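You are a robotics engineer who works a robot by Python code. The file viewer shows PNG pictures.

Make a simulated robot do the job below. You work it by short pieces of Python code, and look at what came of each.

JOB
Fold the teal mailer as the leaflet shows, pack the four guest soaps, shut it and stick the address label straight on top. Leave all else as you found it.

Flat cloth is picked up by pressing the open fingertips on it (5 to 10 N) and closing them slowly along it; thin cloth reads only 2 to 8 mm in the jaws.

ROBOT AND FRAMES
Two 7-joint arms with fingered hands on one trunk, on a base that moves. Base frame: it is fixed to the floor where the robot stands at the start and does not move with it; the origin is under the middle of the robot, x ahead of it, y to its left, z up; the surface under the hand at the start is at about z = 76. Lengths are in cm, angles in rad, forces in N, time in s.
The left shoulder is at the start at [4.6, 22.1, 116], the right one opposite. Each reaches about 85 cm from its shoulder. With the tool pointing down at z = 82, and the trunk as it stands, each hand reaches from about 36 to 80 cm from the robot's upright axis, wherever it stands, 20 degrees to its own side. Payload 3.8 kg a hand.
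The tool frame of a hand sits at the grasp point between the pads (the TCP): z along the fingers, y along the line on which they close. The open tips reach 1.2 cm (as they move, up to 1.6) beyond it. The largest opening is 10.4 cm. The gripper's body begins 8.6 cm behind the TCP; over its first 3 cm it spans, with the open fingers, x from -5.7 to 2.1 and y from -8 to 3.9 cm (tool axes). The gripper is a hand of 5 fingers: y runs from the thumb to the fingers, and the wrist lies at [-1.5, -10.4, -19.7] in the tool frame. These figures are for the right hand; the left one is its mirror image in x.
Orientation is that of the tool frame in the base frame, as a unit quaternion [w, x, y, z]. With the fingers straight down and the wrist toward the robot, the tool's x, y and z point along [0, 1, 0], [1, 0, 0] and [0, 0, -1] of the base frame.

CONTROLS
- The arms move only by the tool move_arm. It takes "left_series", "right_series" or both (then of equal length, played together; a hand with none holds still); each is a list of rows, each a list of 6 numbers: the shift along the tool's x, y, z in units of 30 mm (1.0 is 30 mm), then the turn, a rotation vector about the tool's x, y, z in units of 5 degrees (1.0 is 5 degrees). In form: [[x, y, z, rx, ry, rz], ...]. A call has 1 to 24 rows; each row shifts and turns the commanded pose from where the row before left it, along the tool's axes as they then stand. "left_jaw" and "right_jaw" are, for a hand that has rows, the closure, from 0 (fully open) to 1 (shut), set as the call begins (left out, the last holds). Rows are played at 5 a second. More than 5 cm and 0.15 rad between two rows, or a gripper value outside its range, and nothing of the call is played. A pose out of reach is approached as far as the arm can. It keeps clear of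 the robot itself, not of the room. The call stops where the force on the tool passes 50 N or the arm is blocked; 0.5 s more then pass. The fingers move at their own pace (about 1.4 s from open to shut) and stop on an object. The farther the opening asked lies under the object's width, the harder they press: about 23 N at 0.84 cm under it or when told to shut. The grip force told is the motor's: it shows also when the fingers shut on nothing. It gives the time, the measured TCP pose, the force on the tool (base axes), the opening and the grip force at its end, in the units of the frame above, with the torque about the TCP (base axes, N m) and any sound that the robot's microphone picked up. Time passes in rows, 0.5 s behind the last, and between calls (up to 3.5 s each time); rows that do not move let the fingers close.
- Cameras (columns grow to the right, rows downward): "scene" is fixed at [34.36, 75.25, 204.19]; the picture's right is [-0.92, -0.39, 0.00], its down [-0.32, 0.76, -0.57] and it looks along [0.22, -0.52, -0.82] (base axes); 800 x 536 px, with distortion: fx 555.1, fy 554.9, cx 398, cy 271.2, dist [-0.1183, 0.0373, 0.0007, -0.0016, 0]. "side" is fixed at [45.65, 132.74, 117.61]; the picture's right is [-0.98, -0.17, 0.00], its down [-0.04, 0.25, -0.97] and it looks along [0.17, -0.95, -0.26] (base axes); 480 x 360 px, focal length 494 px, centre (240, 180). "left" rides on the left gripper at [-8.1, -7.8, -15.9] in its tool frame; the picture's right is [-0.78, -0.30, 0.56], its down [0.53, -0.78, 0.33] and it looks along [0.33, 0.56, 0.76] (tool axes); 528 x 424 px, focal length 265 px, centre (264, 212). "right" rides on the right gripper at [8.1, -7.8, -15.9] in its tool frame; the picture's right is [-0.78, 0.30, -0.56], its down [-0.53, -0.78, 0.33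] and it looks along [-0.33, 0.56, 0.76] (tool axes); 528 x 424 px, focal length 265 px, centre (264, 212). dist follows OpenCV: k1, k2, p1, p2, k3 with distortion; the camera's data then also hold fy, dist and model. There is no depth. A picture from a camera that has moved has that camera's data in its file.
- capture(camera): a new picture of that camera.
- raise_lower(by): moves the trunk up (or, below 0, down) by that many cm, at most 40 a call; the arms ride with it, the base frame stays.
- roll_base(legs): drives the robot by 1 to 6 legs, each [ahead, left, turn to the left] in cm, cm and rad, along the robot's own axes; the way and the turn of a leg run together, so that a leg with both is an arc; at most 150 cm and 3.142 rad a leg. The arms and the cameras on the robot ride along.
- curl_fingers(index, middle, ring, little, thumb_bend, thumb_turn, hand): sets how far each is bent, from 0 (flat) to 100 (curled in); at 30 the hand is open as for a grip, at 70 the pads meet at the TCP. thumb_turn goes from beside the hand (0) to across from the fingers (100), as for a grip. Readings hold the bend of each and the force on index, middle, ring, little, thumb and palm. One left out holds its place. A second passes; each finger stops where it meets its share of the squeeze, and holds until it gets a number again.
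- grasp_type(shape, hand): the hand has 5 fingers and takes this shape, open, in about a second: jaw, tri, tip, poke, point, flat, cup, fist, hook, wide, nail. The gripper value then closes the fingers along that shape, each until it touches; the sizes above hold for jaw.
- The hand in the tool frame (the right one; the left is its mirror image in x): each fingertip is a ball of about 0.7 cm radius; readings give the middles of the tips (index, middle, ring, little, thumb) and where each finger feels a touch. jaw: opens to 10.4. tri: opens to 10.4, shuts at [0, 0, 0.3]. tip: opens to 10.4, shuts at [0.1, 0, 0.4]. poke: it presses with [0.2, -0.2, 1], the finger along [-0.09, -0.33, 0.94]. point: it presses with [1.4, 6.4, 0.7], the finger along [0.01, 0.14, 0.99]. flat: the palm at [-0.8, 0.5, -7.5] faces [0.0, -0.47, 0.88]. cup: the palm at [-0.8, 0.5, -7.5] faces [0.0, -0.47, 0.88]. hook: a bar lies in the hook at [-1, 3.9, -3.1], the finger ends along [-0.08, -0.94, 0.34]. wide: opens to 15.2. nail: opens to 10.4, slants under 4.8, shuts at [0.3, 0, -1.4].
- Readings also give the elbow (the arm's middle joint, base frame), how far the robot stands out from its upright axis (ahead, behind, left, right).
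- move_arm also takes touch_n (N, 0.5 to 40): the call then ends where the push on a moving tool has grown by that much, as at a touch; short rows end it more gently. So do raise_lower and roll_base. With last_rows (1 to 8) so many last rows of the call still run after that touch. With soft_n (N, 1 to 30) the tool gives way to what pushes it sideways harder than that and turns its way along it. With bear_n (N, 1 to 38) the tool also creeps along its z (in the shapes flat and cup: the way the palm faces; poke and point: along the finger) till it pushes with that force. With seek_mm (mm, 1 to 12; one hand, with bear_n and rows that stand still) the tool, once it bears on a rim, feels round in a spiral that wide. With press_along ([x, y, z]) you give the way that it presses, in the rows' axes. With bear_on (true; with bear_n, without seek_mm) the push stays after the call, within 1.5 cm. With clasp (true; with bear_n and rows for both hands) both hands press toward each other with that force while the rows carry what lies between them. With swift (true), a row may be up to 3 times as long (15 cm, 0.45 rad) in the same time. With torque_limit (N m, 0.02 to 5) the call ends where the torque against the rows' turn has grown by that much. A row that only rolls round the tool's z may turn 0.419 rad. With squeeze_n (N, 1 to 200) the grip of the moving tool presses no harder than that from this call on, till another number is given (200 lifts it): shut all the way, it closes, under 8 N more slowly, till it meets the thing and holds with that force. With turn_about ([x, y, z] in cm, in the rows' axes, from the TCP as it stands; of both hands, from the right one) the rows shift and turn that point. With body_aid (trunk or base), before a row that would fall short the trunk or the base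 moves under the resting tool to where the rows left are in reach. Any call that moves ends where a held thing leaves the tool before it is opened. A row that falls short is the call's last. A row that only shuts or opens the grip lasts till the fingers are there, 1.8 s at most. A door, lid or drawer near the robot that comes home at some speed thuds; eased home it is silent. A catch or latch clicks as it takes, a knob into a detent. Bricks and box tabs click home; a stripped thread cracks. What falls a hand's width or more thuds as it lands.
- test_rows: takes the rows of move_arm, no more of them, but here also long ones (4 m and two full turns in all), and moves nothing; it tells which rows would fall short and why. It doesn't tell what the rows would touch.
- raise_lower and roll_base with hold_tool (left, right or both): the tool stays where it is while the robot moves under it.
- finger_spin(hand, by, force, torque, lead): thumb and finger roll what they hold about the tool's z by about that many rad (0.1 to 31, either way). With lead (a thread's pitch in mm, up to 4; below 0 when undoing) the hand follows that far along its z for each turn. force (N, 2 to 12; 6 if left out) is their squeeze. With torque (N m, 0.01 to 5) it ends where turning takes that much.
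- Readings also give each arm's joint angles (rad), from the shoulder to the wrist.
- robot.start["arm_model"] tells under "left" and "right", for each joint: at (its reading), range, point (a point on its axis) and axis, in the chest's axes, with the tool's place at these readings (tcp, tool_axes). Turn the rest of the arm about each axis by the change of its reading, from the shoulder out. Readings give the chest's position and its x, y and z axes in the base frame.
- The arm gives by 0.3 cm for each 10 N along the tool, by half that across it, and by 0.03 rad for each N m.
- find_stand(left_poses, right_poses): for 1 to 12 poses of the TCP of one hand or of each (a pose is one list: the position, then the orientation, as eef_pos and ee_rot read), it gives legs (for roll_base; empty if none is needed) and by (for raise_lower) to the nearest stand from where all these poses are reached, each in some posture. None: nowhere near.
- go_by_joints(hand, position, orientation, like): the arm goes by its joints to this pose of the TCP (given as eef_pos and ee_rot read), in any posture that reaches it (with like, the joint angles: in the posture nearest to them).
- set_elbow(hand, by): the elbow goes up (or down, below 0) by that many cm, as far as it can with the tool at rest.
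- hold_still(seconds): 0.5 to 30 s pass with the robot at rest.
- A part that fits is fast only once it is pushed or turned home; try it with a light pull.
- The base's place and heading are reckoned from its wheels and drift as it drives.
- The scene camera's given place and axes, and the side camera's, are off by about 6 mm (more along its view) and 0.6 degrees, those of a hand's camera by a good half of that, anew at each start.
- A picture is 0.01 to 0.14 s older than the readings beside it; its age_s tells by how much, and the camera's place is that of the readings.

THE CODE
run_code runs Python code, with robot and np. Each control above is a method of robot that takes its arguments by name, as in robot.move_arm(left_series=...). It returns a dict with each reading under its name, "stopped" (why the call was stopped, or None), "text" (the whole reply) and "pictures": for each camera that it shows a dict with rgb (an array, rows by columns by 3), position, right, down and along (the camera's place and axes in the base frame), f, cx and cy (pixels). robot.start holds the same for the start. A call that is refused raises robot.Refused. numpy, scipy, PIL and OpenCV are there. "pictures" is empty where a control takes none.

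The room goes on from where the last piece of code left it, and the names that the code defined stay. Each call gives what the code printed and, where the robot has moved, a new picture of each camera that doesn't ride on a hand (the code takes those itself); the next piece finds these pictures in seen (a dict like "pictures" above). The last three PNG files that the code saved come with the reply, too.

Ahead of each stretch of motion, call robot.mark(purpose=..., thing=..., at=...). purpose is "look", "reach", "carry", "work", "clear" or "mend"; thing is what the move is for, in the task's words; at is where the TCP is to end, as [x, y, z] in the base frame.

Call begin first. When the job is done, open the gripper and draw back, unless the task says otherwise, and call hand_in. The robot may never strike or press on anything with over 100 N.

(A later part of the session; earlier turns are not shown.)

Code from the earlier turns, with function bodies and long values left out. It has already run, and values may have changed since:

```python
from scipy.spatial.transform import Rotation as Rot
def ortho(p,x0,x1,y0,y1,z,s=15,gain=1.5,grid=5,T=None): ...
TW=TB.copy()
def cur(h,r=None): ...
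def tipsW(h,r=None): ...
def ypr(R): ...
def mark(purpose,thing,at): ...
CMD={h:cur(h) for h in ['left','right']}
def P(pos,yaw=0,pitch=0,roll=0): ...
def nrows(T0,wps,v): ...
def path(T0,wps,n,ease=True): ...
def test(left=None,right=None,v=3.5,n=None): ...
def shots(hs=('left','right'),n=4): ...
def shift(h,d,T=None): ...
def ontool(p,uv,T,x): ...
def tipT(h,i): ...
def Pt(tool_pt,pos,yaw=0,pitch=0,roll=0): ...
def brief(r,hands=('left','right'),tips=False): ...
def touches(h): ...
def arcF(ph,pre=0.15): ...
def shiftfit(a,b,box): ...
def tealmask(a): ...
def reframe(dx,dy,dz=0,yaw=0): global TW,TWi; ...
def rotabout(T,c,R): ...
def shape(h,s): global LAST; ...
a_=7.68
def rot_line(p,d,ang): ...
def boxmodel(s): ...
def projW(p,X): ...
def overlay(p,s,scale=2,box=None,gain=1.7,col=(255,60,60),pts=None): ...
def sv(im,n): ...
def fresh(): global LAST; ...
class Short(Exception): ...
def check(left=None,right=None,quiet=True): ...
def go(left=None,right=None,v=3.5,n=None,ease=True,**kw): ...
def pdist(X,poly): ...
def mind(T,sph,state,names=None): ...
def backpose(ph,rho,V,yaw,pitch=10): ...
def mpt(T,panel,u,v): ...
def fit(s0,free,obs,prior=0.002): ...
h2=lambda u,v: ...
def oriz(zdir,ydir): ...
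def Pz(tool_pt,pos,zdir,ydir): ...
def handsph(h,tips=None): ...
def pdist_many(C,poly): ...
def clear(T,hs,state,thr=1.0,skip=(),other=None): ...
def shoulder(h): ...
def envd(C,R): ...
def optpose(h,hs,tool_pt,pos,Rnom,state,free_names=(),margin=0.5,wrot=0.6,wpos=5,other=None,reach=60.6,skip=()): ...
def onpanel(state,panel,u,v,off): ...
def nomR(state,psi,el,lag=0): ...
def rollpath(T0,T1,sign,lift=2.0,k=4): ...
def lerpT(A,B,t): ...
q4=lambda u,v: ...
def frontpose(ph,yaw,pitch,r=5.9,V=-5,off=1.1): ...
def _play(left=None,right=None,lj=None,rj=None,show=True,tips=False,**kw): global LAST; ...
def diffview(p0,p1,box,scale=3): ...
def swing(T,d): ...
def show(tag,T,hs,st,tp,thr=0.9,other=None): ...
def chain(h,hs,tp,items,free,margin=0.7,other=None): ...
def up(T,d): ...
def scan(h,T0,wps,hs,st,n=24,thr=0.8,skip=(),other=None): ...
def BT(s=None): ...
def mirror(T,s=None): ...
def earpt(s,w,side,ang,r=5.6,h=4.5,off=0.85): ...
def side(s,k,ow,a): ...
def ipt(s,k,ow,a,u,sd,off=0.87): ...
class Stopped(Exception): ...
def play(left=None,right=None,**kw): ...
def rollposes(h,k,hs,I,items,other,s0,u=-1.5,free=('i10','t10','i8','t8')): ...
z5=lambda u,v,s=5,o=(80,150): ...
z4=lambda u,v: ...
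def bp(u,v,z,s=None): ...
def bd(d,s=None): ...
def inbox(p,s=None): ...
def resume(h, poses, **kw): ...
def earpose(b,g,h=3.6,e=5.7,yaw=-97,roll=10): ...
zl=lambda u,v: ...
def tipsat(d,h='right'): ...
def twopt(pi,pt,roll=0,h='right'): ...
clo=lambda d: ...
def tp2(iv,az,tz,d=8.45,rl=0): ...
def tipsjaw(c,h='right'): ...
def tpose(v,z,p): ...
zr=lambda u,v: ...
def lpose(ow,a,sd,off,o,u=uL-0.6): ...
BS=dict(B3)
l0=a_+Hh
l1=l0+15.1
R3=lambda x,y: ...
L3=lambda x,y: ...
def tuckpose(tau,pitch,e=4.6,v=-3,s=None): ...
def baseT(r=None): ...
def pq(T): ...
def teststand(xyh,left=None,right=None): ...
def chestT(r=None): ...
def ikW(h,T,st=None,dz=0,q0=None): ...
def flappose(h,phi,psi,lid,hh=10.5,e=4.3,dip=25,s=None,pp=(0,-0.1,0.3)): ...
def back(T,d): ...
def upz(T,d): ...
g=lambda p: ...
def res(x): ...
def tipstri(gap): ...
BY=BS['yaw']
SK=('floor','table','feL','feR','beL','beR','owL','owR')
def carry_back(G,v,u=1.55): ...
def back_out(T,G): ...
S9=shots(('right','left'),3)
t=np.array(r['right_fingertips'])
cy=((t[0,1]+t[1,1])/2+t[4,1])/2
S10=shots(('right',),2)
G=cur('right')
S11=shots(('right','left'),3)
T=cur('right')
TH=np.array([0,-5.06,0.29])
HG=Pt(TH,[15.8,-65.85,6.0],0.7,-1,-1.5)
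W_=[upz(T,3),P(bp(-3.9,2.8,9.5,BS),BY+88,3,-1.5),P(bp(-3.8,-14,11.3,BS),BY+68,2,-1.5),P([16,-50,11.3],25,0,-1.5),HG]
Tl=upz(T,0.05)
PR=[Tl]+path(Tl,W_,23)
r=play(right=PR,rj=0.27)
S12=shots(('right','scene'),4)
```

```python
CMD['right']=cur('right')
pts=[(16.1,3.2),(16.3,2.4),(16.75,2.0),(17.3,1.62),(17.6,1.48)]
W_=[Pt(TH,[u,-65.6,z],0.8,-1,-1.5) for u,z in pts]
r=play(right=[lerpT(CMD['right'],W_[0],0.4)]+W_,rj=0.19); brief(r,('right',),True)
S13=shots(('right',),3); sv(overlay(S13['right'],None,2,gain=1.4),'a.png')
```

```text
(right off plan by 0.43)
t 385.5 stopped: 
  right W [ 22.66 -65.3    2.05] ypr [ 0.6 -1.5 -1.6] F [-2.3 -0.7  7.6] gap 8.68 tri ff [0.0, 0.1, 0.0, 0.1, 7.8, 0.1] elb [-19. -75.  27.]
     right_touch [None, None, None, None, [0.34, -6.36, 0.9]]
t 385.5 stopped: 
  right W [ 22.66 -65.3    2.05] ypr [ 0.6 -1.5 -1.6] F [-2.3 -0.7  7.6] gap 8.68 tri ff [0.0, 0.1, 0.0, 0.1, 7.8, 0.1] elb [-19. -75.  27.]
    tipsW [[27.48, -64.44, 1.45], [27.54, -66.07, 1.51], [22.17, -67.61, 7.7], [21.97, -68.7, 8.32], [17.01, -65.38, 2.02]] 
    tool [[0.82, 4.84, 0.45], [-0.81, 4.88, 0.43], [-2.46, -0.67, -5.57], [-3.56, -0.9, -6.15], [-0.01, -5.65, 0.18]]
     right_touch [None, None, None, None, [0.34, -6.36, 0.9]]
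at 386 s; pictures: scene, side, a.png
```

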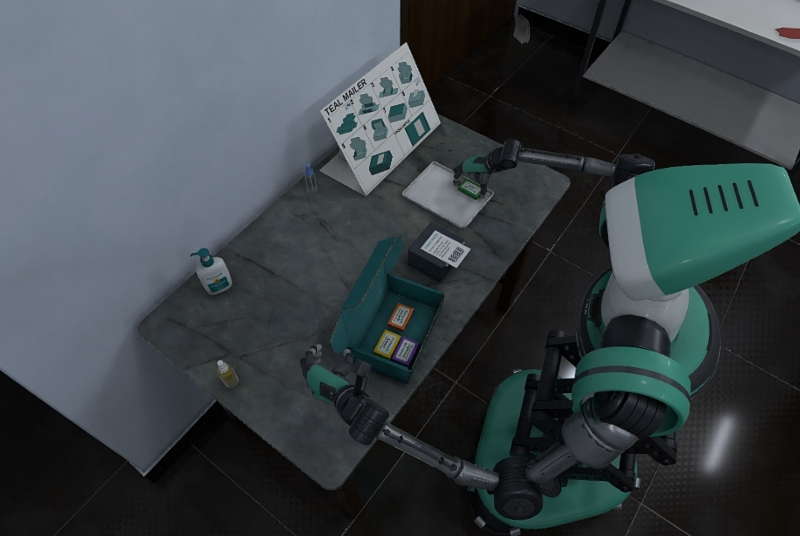

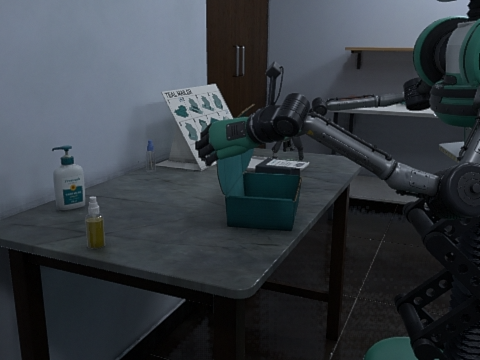

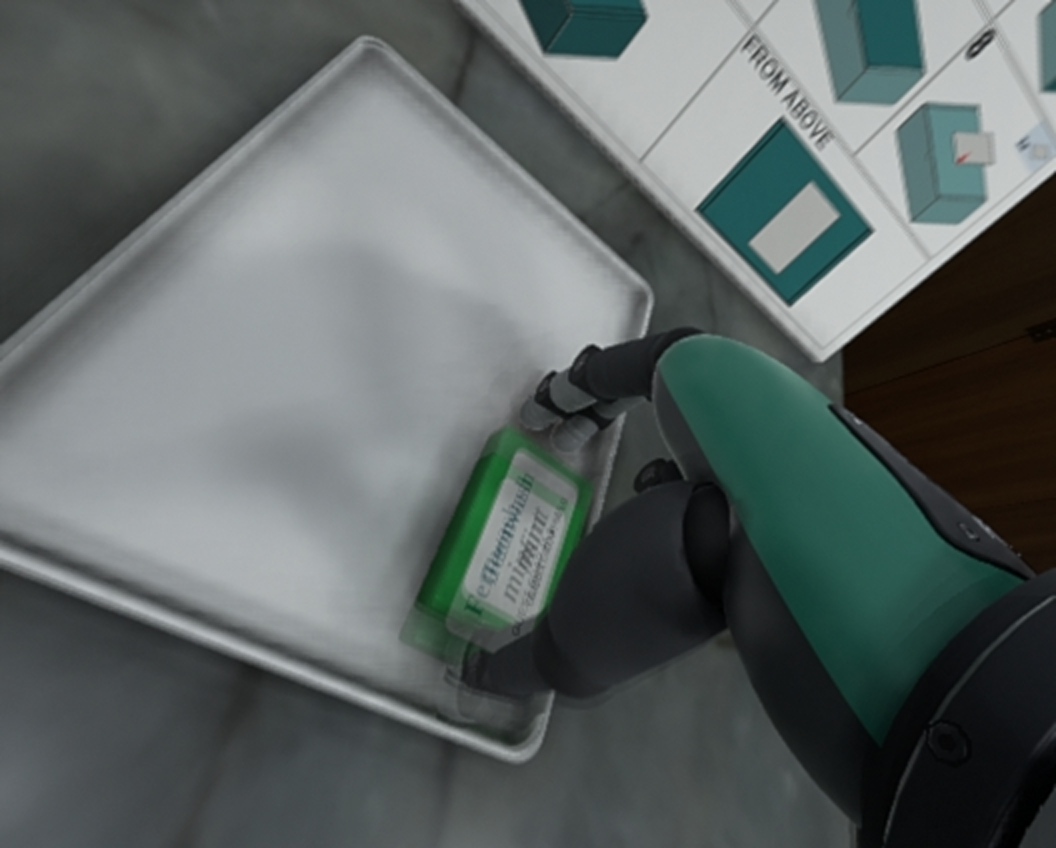

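```python
S13=shots(('right',),3); sv(overlay(S13['right'],None,2,gain=1.4),'a.png'); sv(ortho(S13['right'],12,40,-73,-48,1.8,s=32,gain=1.3,T=TW,grid=2),'b.png')
LAST=robot.hold_still(seconds=0.5); brief(LAST,('right',),True)
```

```text
t 386.3 stopped: 
  right W [ 22.75 -65.5    1.62] ypr [ 0.6 -0.9 -1.7] F [-1.6 -0.3  1.4] gap 8.31 tri ff [0.1, 1.0, 0.1, 0.0, 0.1, 0.0] elb [-18. -75.  27.]
    tipsW [[27.57, -64.64, 1.07], [27.67, -66.41, 1.16], [22.19, -67.8, 7.27], [21.98, -68.89, 7.88], [17.74, -65.54, 1.41]] 
    tool [[0.82, 4.84, 0.45], [-0.95, 4.92, 0.41], [-2.46, -0.67, -5.57], [-3.56, -0.9, -6.15], [0.02, -5.0, 0.28]]
     right_mean force [-0.63, -0.09, 1.62]
     right_touch [None, [-0.4, 5.02, 1.25], None, None, None]
at 386 s; pictures: scene, side, a.png, b.png
```

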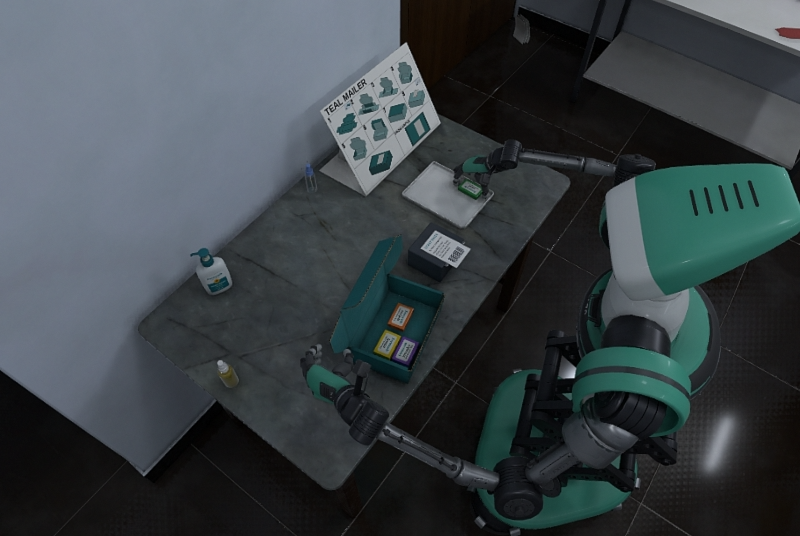

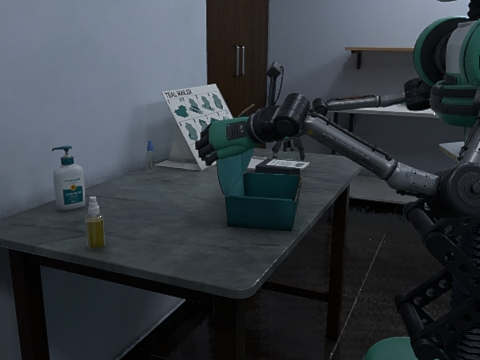

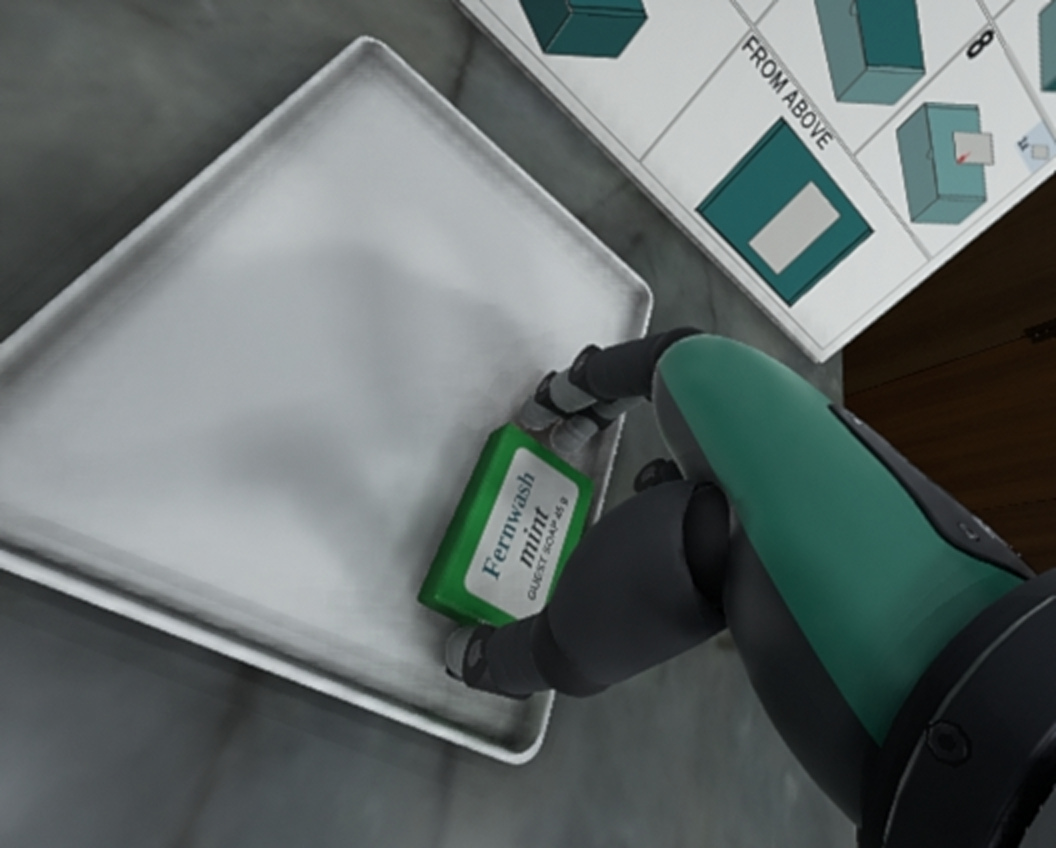

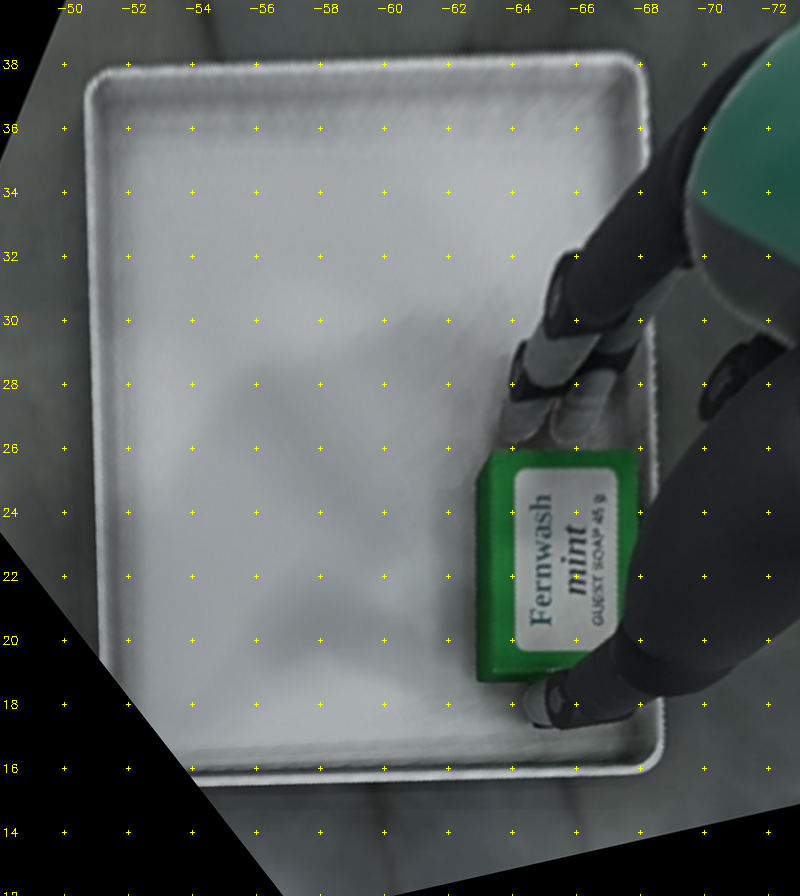

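```python
CMD['right']=cur('right')
r=play(right=[upz(CMD['right'],0.13)]*4,rj=1.0); brief(r,('right',),True)
assert 6<r['right_finger_gap']<7.1
CMD['right']=cur('right'); G=cur('right')
W_=[upz(G,3.5),P([15,-49,11.8],30,-1,-1.5),P(bp(-3.6,-17,11.5,BS),BY+72,-2,-1.5),P(bp(-3.6,-5.5,9.8,BS),BY+88,-2.5,-1.5),P(bp(-3.6,-4.3,5,BS),BY+90,-3,-1.5),P(bp(-3.6,-4.3,1.6,BS),BY+90,-3,-1.5)]
scan('right',G,W_,handsph('right'),BS,40,0.7,skip=SK)
mark('carry','mint guest soap',W_[-1][:3,3])
r=play(right=path(G,W_,24)); brief(r,('right',),True)
S14=shots(('right','left'),3); sv(overlay(S14['right'],BS,2,gain=1.6),'a.png'); sv(overlay(S14['left'],BS,2,gain=1.6),'b.png'); print(inbox(cur('right')[:3,3],BS))
```

```text
t 387.6 stopped: 
  right W [ 22.81 -65.42   1.72] ypr [ 0.6 -0.9 -1.7] F [-0.5  0.3 -0.1] gap 6.61 tri ff [2.1, 3.4, 0.1, 0.1, 5.4, 0.0] elb [-19. -75.  27.]
     right_mean force [0.22, 0.02, 0.27]
     right_touch [[0.86, 3.6, 0.43], [-0.83, 3.63, 0.38], None, None, [0.04, -3.42, 0.34]]
t 387.6 stopped: 
  right W [ 22.81 -65.42   1.72] ypr [ 0.6 -0.9 -1.7] F [-0.5  0.3 -0.1] gap 6.61 tri ff [2.1, 3.4, 0.1, 0.1, 5.4, 0.0] elb [-19. -75.  27.]
    tipsW [[26.92, -64.49, 1.18], [26.91, -66.28, 1.4], [22.21, -67.8, 7.51], [22.11, -68.85, 8.11], [18.77, -65.48, 1.48]] 
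    tool [[0.9, 4.13, 0.45], [-0.9, 4.1, 0.29], [-2.54, -0.71, -5.71], [-3.61, -0.83, -6.28], [-0.01, -4.04, 0.3]]
     right_mean force [0.22, 0.02, 0.27]
     right_touch [[0.86, 3.6, 0.43], [-0.83, 3.63, 0.38], None, None, [0.04, -3.42, 0.34]]
t 392.9 stopped: 
  right W [  6.87 -17.47   2.07] ypr [104.5  -2.6  -1.6] F [ 1.8 -0.5  0.3] gap 6.43 tri ff [5.3, 6.7, 0.0, 0.0, 11.4, 0.0] elb [ -7. -55.  20.]
     right_touch [[0.95, 3.49, 0.35], [-0.79, 3.56, 0.43], None, None, [0.0, -3.47, 0.28]]
t 392.9 stopped: 
  right W [  6.87 -17.47   2.07] ypr [104.5  -2.6  -1.6] F [ 1.8 -0.5  0.3] gap 6.43 tri ff [5.3, 6.7, 0.0, 0.0, 11.4, 0.0] elb [ -7. -55.  20.]
    tipsW [[4.98, -13.79, 1.48], [6.64, -13.38, 1.55], [9.17, -17.04, 8.82], [10.3, -16.77, 9.19], [7.89, -21.39, 1.96]] 
    tool [[0.92, 4.06, 0.38], [-0.79, 4.04, 0.36], [-2.53, -0.47, -6.67], [-3.7, -0.5, -7.0], [-0.01, -4.04, 0.3]]
     right_touch [[0.95, 3.49, 0.35], [-0.79, 3.56, 0.43], None, None, [0.0, -3.47, 0.28]]
[-3.75102744 -4.25585683  1.87      ]
at 393 s; pictures: scene, side, a.png, b.png
```

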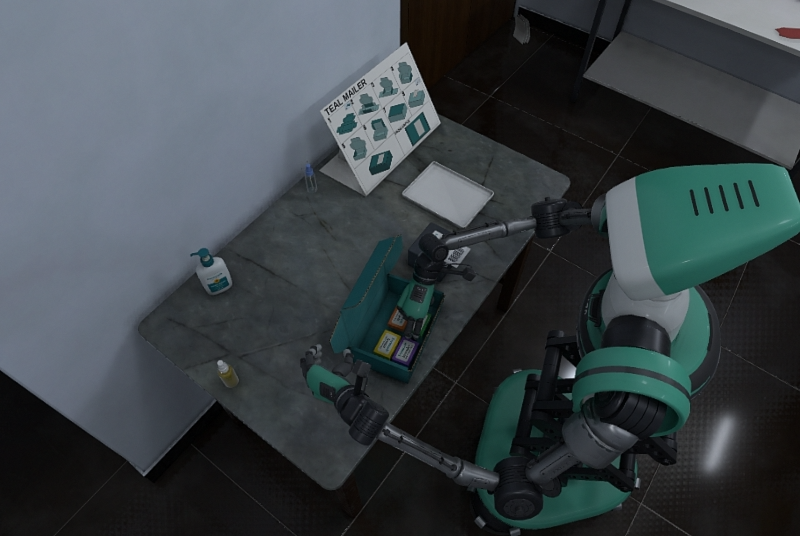

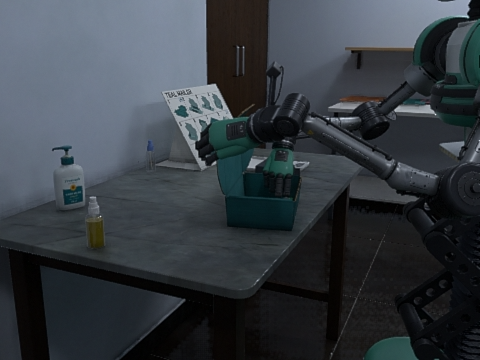

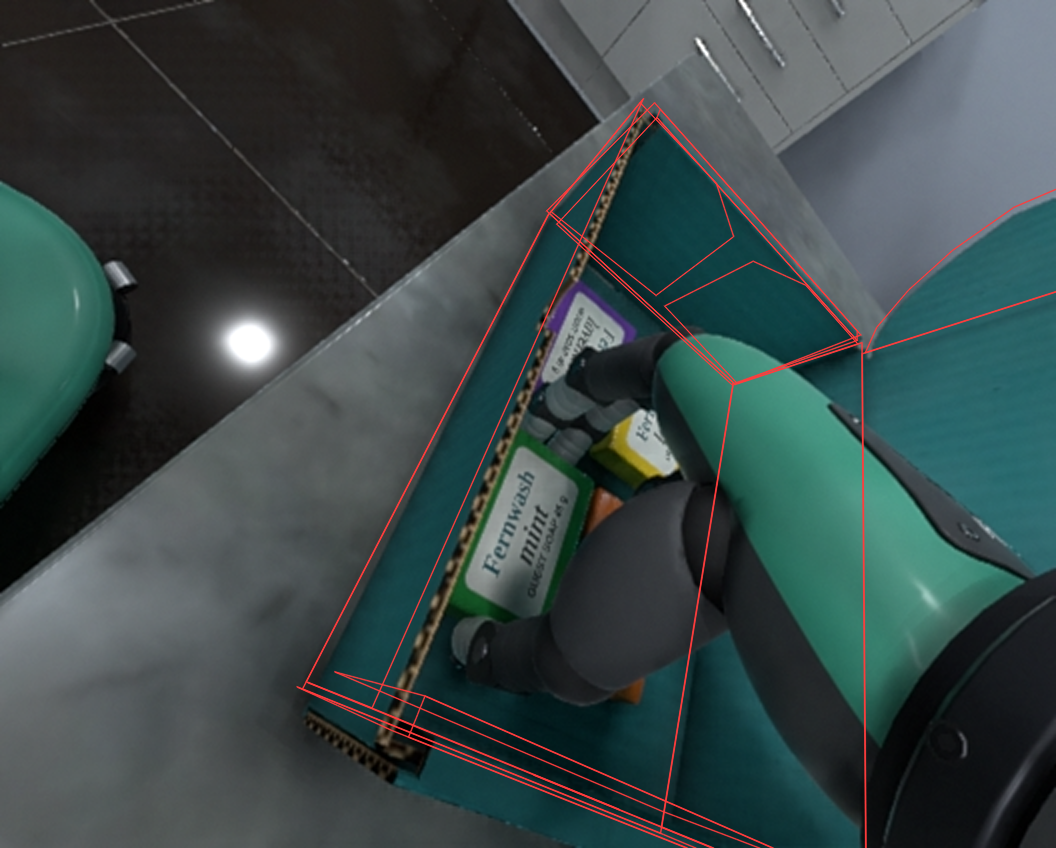

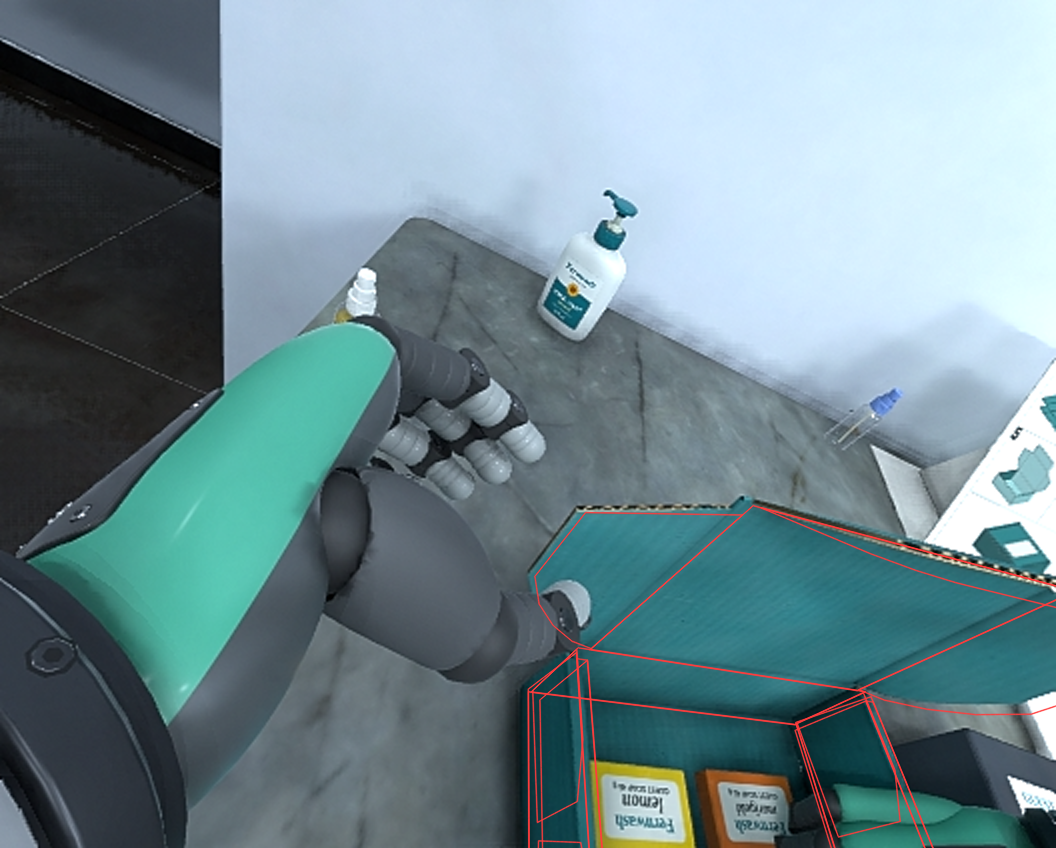

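```python
print(LAST['t'],cur('right')[:3,3].round(2),LAST['right_finger_gap'])
SK=('floor','table','feL','feR','beL','beR')
hsR=handsph('right',tipsat(1.3)); tl=np.array([[0,0.6,0.4],[0.93,-0.16,-5.94],[2.52,-0.5,-6.42],[3.72,-0.64,-7.07],[0,-0.75,0.28]]); tr=tl*[-1,1,1]
hsR=handsph('right',tr); hsL=handsph('left',tl)
for dip in (20,30):
  for phi,psi,lid in ((28,40,0),(60,55,0),(99,72,0),(99,68,0),(99,70,22),(99,70,42),(99,70,48)):
    s=dict(BS,duL=phi,duR=phi,lid=lid)
    TR=flappose('right',phi,psi,lid,10.6,4.9,dip); TL=flappose('left',phi,psi,lid,10.6,4.9,dip)
    sub=lambda hs:(hs[0][[i for i,n in enumerate(hs[1]) if n not in('t10','i10')]],[n for n in hs[1] if n not in('t10','i10')])
    print(dip,phi,psi,lid,clear(TR,sub(hsR),s,1.5,skip=SK,other=(TL,hsL)))
```

```text
392.9 [  6.87 -17.47   2.07] 6.43
20 28 40 0 {'duR': 'i8 0.3'}
20 60 55 0 {'duR': 't8 0.1'}
20 99 72 0 {'duR': 't8 -0.5'}
20 99 68 0 {'duR': 't8 -0.6'}
20 99 70 22 {'duR': 't8 -0.6'}
20 99 70 42 {'duR': 't8 -0.5'}
20 99 70 48 {'duR': 't8 -0.5'}
30 28 40 0 {'duR': 'i8 0.3'}
30 60 55 0 {'duR': 't8 0.1'}
30 99 72 0 {'duR': 't8 -0.5'}
30 99 68 0 {'duR': 't8 -0.6'}
30 99 70 22 {'duR': 't8 -0.5'}
30 99 70 42 {'tuck': 't2 1.1', 'duR': 't8 -0.4'}
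30 99 70 48 {'tuck': 't2 0.2', 'duR': 't8 -0.4'}
at 393 s; pictures: none, as the robot has not moved
```

```python
T=cur('right'); CMD['right']=T.copy()
DIP=24; HH=10.6; EE=4.9
RH=back(flappose('right',28,40,0.5,HH,EE,DIP),6.0); print(RH[:3,3].round(1))
A1=upz(T,3); A1[:3,3]+=bd([0,0.15,0],BS)
A2=P(bp(-3.7,-4.6,9.3,BS),BY+86,-2,-3)
A3=lerpT(T,RH,0.3); A3[:3,3]=bp(-3.6,-9,14,BS)
A4=lerpT(T,RH,0.7); A4[:3,3]=bp(-1.5,-16.5,19,BS)
W_=[A1,A2,A3,A4,RH]
scan('right',T,W_,handsph('right',tipstri(7.5)),BS,40,0.8,skip=SK)
Tl=upz(T,-0.33); PR=[Tl]+path(Tl,W_,23)
print(max(np.degrees(Rot.from_matrix(a[:3,:3].T@b[:3,:3]).magnitude()) for a,b in zip(PR,PR[1:])), check(right=PR))
```

```text
[ 17.1 -30.6  20.8]
7.171411710115427 True
at 393 s; pictures: scene, side
```

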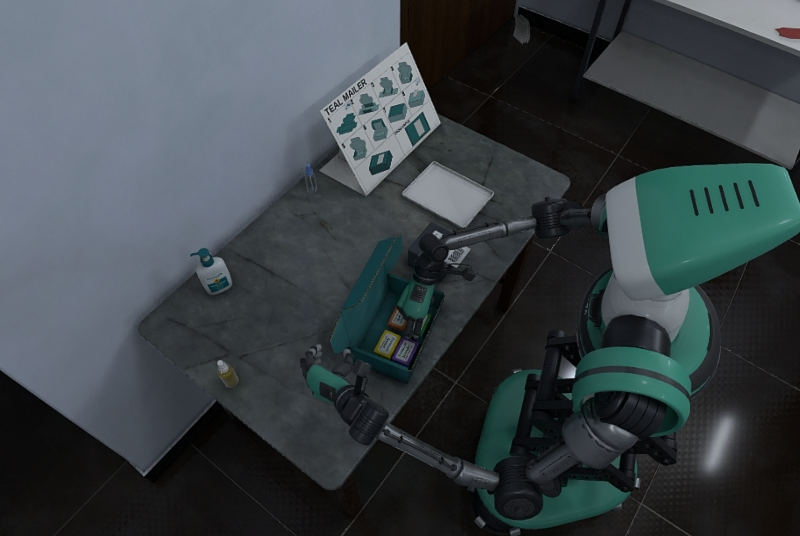

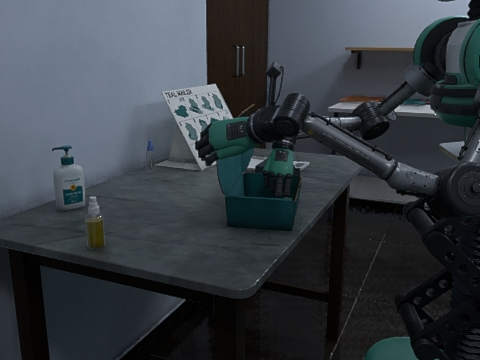

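```python
PR=[Tl,Tl]+path(Tl,W_,22)
mark('reach','dust flaps of the teal mailer',RH[:3,3])
r=play(right=PR,rj=0.27)
shape('right','tip'); shape('left','tip')
for h in CMD: CMD[h]=cur(h)
S=shots(('right','left','scene'),5)
sv(overlay(S['right'],BS,2,gain=1.6),'a.png'); sv(overlay(S['left'],BS,2,gain=1.6),'b.png'); sv(ortho(S['scene'],-12,14,-16,16,1.55,s=25,gain=1.8,T=TW@BT(BS),grid=4),'c.png')
```

```text
t 398.0 stopped: 
  right W [ 17.17 -30.64  20.67] ypr [-25.8  -0.   65.7] F [ 1.  -0.8 -0.2] gap 7.6 tri ff [0.0, 0.0, 0.0, 0.0, 0.0, 0.0] elb [-26. -55.  11.]
t 398.9 stopped: 
  right W [ 17.15 -30.66  20.64] ypr [-25.3   0.4  65.7] F [-0.1  0.3  0.2] gap 9.42 tip ff [0.0, 0.1, 0.1, 0.0, 0.0, 0.1] elb [-26. -56.  11.]
    tipsW [[22.48, -32.98, 20.57], [14.92, -34.29, 21.67], [13.95, -35.83, 20.67], [13.27, -36.78, 19.83], [11.91, -27.97, 20.51]] 
    tool [[0.01, 5.81, 0.24], [-0.81, -0.43, -4.29], [-2.46, -0.64, -5.52], [-3.7, -0.84, -6.23], [-0.04, -5.89, 0.18]]
t 399.9 stopped: 
  left W [11.21  8.74 21.26] ypr [ 33.1  -0.3 -59.2] F [-1.4 -0.2  0.2] gap 9.13 tip ff [0.0, 0.0, 0.0, 0.0, 0.1, 0.1] elb [-35.   7.  17.]
    tipsW [[16.18, 11.76, 21.14], [8.6, 11.98, 22.73], [7.54, 13.24, 21.77], [6.76, 14.02, 21.12], [6.45, 5.46, 21.18]] 
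    tool [[0.01, 5.81, 0.18], [0.86, -0.44, -4.31], [2.52, -0.65, -5.22], [3.63, -0.88, -5.81], [-0.01, -5.78, 0.2]]
at 402 s; pictures: scene, side, a.png, b.png, c.png
```

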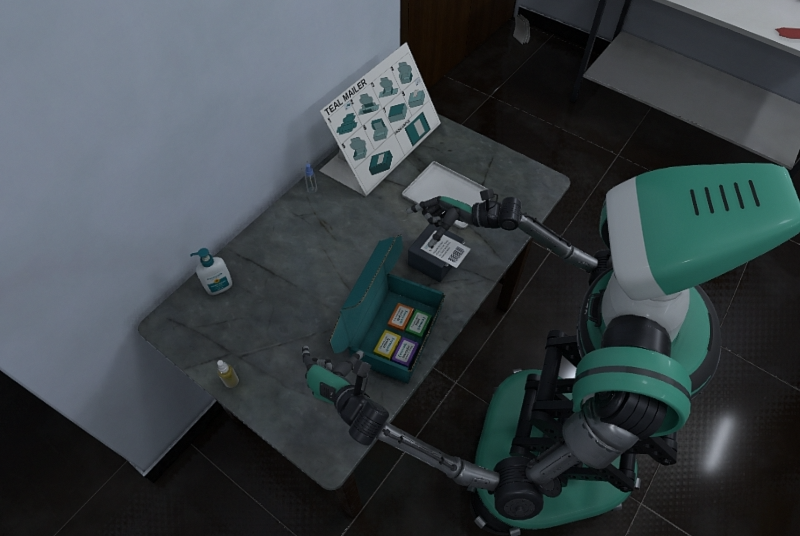

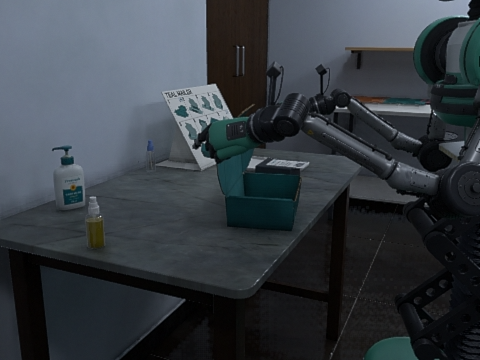

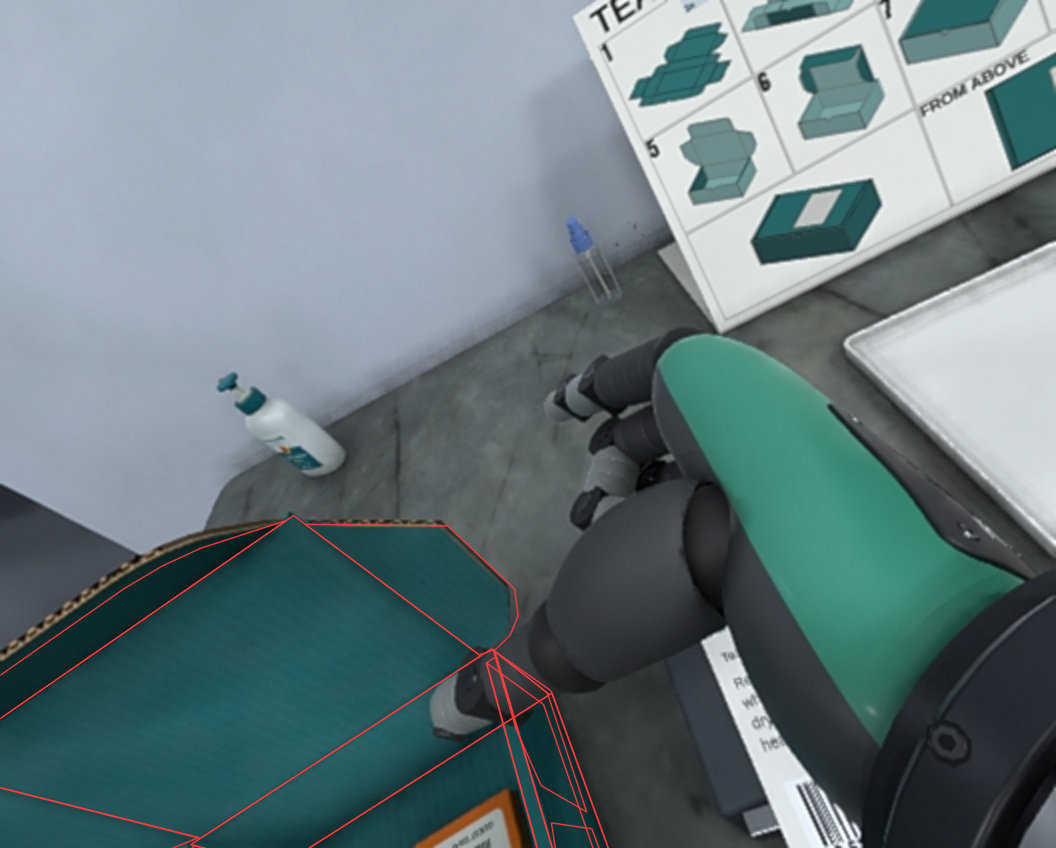

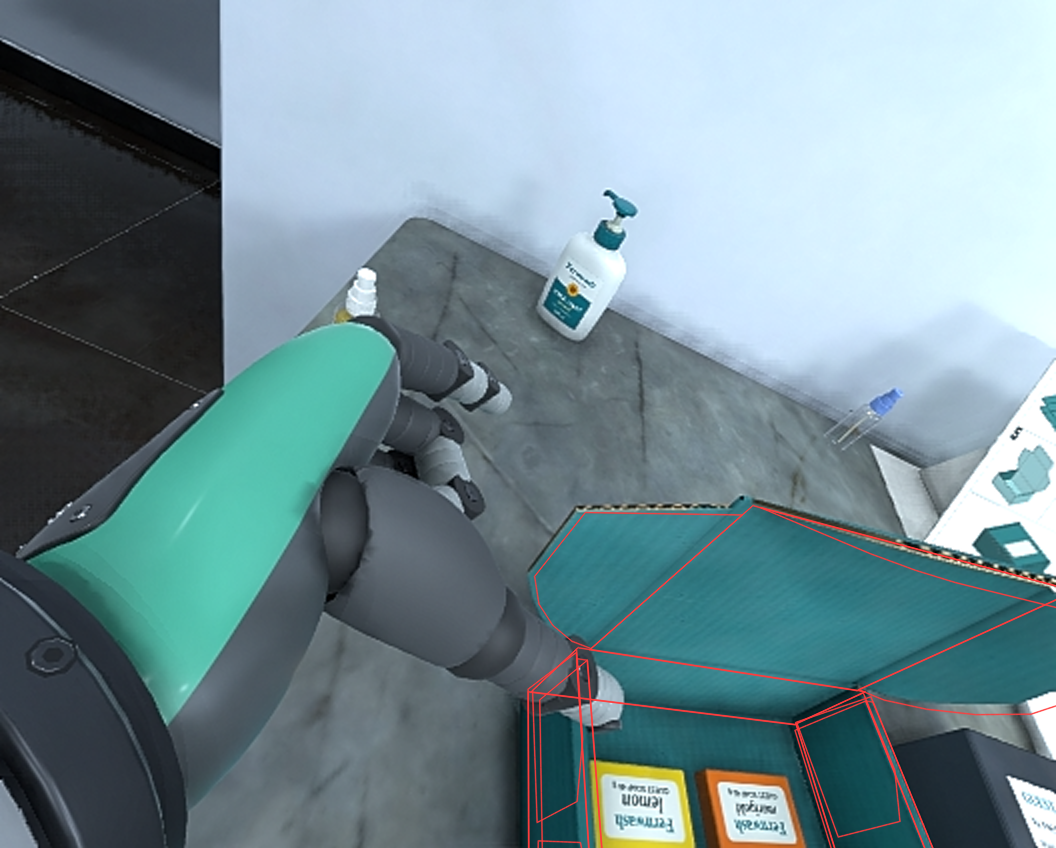

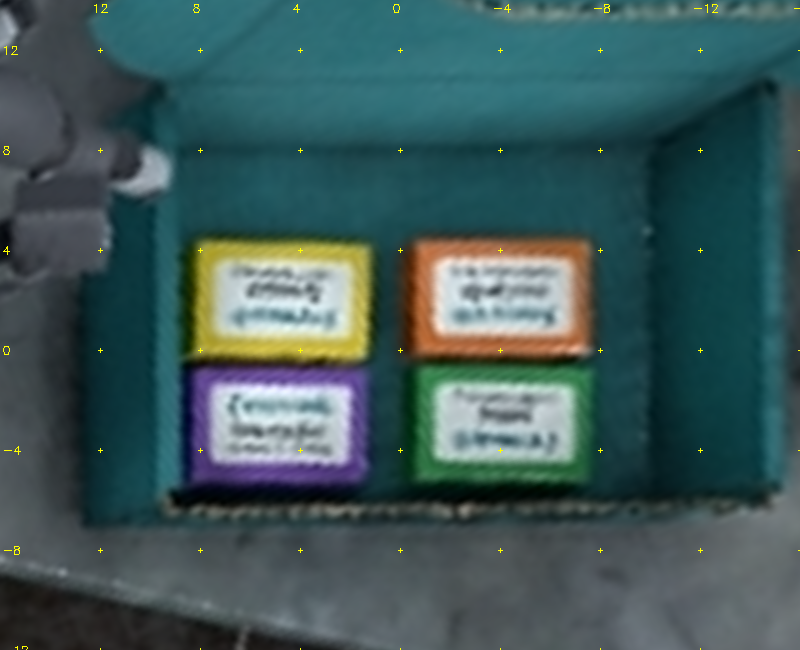

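```python
FL0=flappose('left',0,18,0.5,HH,EE,DIP); FR0=flappose('right',28,40,0.5,HH,EE,DIP)
FL0[:3,3]+=bd([0.1,0.15,0],BS)
mark('reach','dust flaps of the teal mailer',FR0[:3,3])
r=go(left=[FL0],right=[FR0],n=5,lj=0.6,rj=0.6,squeeze_n=20)
r=play(left=[CMD['left']]*4,right=[CMD['right']]*4,lj=1.0,rj=1.0); brief(r,tips=True)
S=shots(('right','left'),3)
sv(overlay(S['right'],BS,2,gain=1.6),'a.png'); sv(overlay(S['left'],BS,2,gain=1.6),'b.png')
```

```text
t 403.6 stopped: 
  left W [14.09  5.47 18.13] ypr [ 32.6  -0.4 -66. ] F [-0.6  0.8 -0.5] gap 4.19 tip ff [0.1, 0.1, 0.0, 0.1, 0.1, 0.0] elb [-34.   4.  15.]
  right W [ 19.52 -25.75  18.37] ypr [-25.3   0.4  65.7] F [-0.  -0.2  0. ] gap 3.41 tip ff [0.1, 0.0, 0.0, 0.0, 0.0, 0.0] elb [-22. -55.  12.]
t 407.0 stopped: 
  left W [14.11  5.44 18.11] ypr [ 32.4  -0.3 -65.9] F [ 0.4 -1.8  0. ] gap 0.0 tip ff [18.5, 0.0, 0.0, 0.0, 18.9, 0.1] elb [-34.   4.  15.]
     left_mean force [-0.09, -0.6, -0.02]
     left_touch [[-0.2, 0.35, 0.32], None, None, None, [0.01, -0.09, 0.47]]
  right W [ 19.57 -25.58  18.22] ypr [-25.6   0.1  65.6] F [ 0.8  1.3 -0.7] gap 0.0 tip ff [19.5, 0.0, 0.0, 0.0, 19.3, 0.0] elb [-22. -55.  12.]
     right_mean force [0.35, 0.0, 0.01]
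     right_touch [[0.21, 0.06, 0.25], None, None, None, [0.02, -0.26, 0.31]]
t 407.0 stopped: 
  left W [14.11  5.44 18.11] ypr [ 32.4  -0.3 -65.9] F [ 0.4 -1.8  0. ] gap 0.0 tip ff [18.5, 0.0, 0.0, 0.0, 18.9, 0.1] elb [-34.   4.  15.]
    tipsW [[14.84, 5.34, 18.13], [10.94, 10.13, 19.66], [9.93, 11.04, 18.5], [9.4, 11.83, 17.61], [13.84, 5.05, 18.03]] 
    tool [[-0.21, 0.56, 0.42], [0.89, -0.2, -5.8], [2.49, -0.57, -6.52], [3.69, -0.6, -7.03], [0.0, -0.44, 0.2]]
     left_mean force [-0.09, -0.6, -0.02]
     left_touch [[-0.2, 0.35, 0.32], None, None, None, [0.01, -0.09, 0.47]]
  right W [ 19.57 -25.58  18.22] ypr [-25.6   0.1  65.6] F [ 0.8  1.3 -0.7] gap 0.0 tip ff [19.5, 0.0, 0.0, 0.0, 19.3, 0.0] elb [-22. -55.  12.]
    tipsW [[20.05, -25.32, 18.22], [16.81, -30.48, 19.73], [16.1, -31.44, 18.56], [15.64, -32.49, 17.7], [19.05, -25.02, 18.14]] 
    tool [[0.18, 0.32, 0.4], [-0.94, -0.36, -5.73], [-2.49, -0.59, -6.32], [-3.74, -0.55, -7.01], [0.04, -0.71, 0.29]]
     right_mean force [0.35, 0.0, 0.01]
     right_touch [[0.21, 0.06, 0.25], None, None, None, [0.02, -0.26, 0.31]]
at 407 s; pictures: scene, side, a.png, b.png
```

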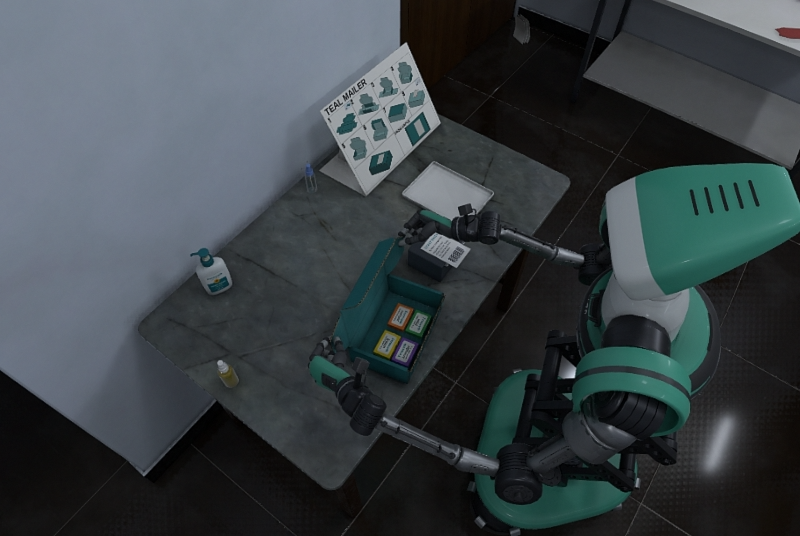

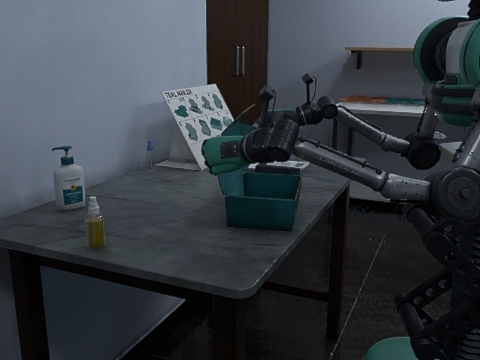

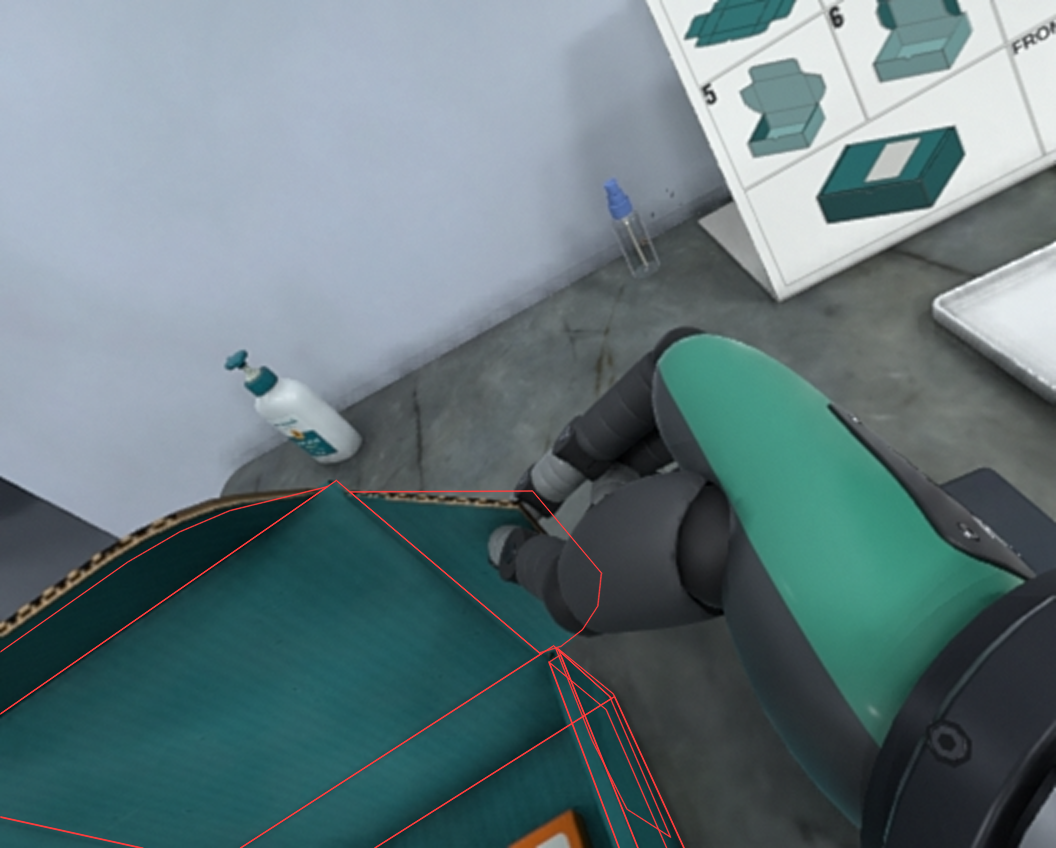

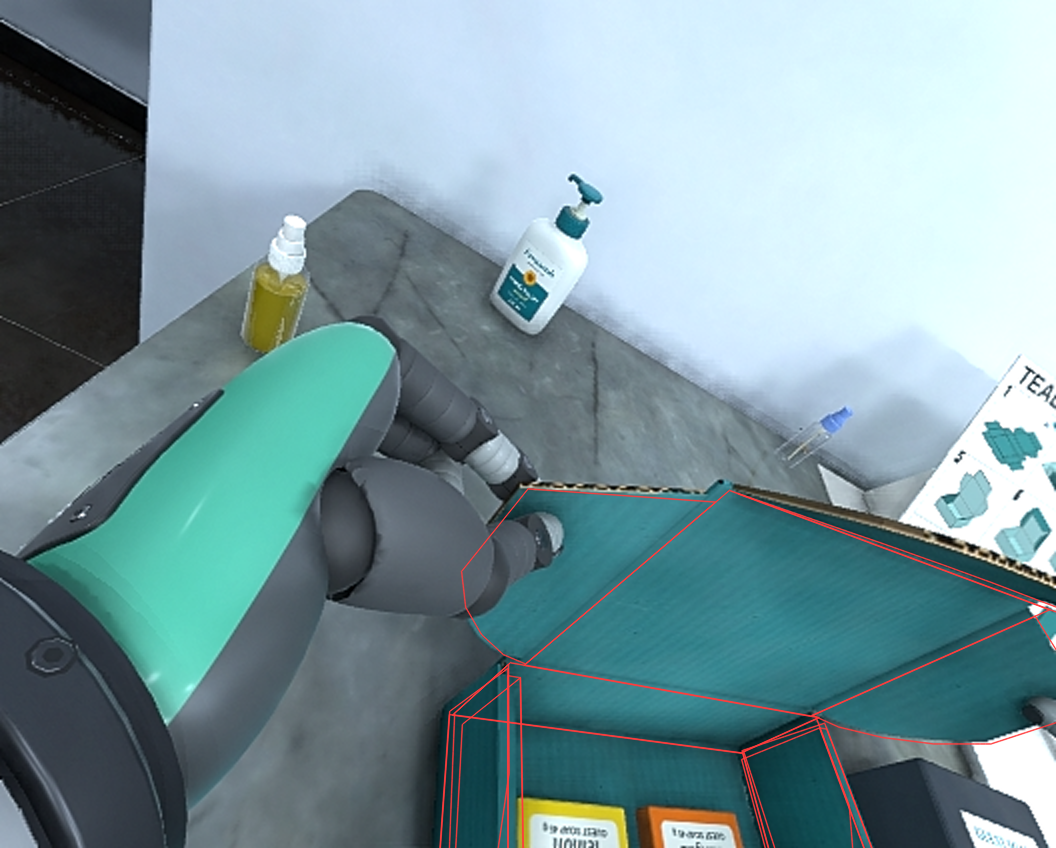

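```python
H2=lambda x,y:(x/2,y/2)
oR=[(S['right'],('lid',l1,-10.75),H2(333,485)),(S['right'],('lid',l0,-10.75),H2(540,655)),(S['right'],('duR',l0+12.2,-17.2),H2(520,505)),(S['right'],('duR',l0+14.4,-10.75),H2(345,495)),(S['right'],('floor',a_,-11.75),H2(610,697))]
oL=[(S['left'],('lid',l1,10.75),H2(722,483)),(S['left'],('lid',l0,10.75),H2(520,662)),(S['left'],('duL',l0+12.2,17.2),H2(522,485)),(S['left'],('lid',l0,-10.75),H2(812,716)),(S['left'],('floor',a_-0.1,-10.9),H2(742,752)),(S['left'],('floor',a_+0.1,11.8),H2(441,712))]
BSR=fit(BS,['x','y','lid','duR'],oR); BSL=fit(BS,['x','y','lid','duL'],oL)
PPh={}
for h,s in (('left',BSL),('right',BSR)):
    t=np.array(LAST[h+'_fingertips']); PPh[h]=(t[0]+t[4])/2; pw=(cur(h)@np.r_[PPh[h],1]); n='duL' if h=='left' else 'duR'
    q=np.linalg.inv(boxmodel(s)[1][n])@pw; print(h,PPh[h].round(2),'h',round(q[0]-l0,2),'e',round(abs(q[1])-10.75,2),'off',round(q[2],2))
sv(overlay(S['right'],BSR,5,(150,220,320,360),gain=1.8,pts=tipsW('right')[[0,4]]),'a.png'); sv(overlay(S['left'],BSL,5,(210,210,380,370),gain=1.6,pts=tipsW('left')[[0,4]]),'b.png')
```

```text
{'x': 9.46, 'y': -12.17, 'lid': 0.48, 'duR': 32.34} res [1.  1.7 1.7 0.3 0.4]
{'x': 9.42, 'y': -12.2, 'lid': -0.42, 'duL': 1.16} res [0.1 1.  0.1 1.8 4.7 2.1]
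left [-0.1   0.06  0.31] h 10.58 e 4.88 off -0.15
right [ 0.11 -0.19  0.34] h 10.53 e 4.88 off -0.4
at 407 s; pictures: a.png, b.png
```

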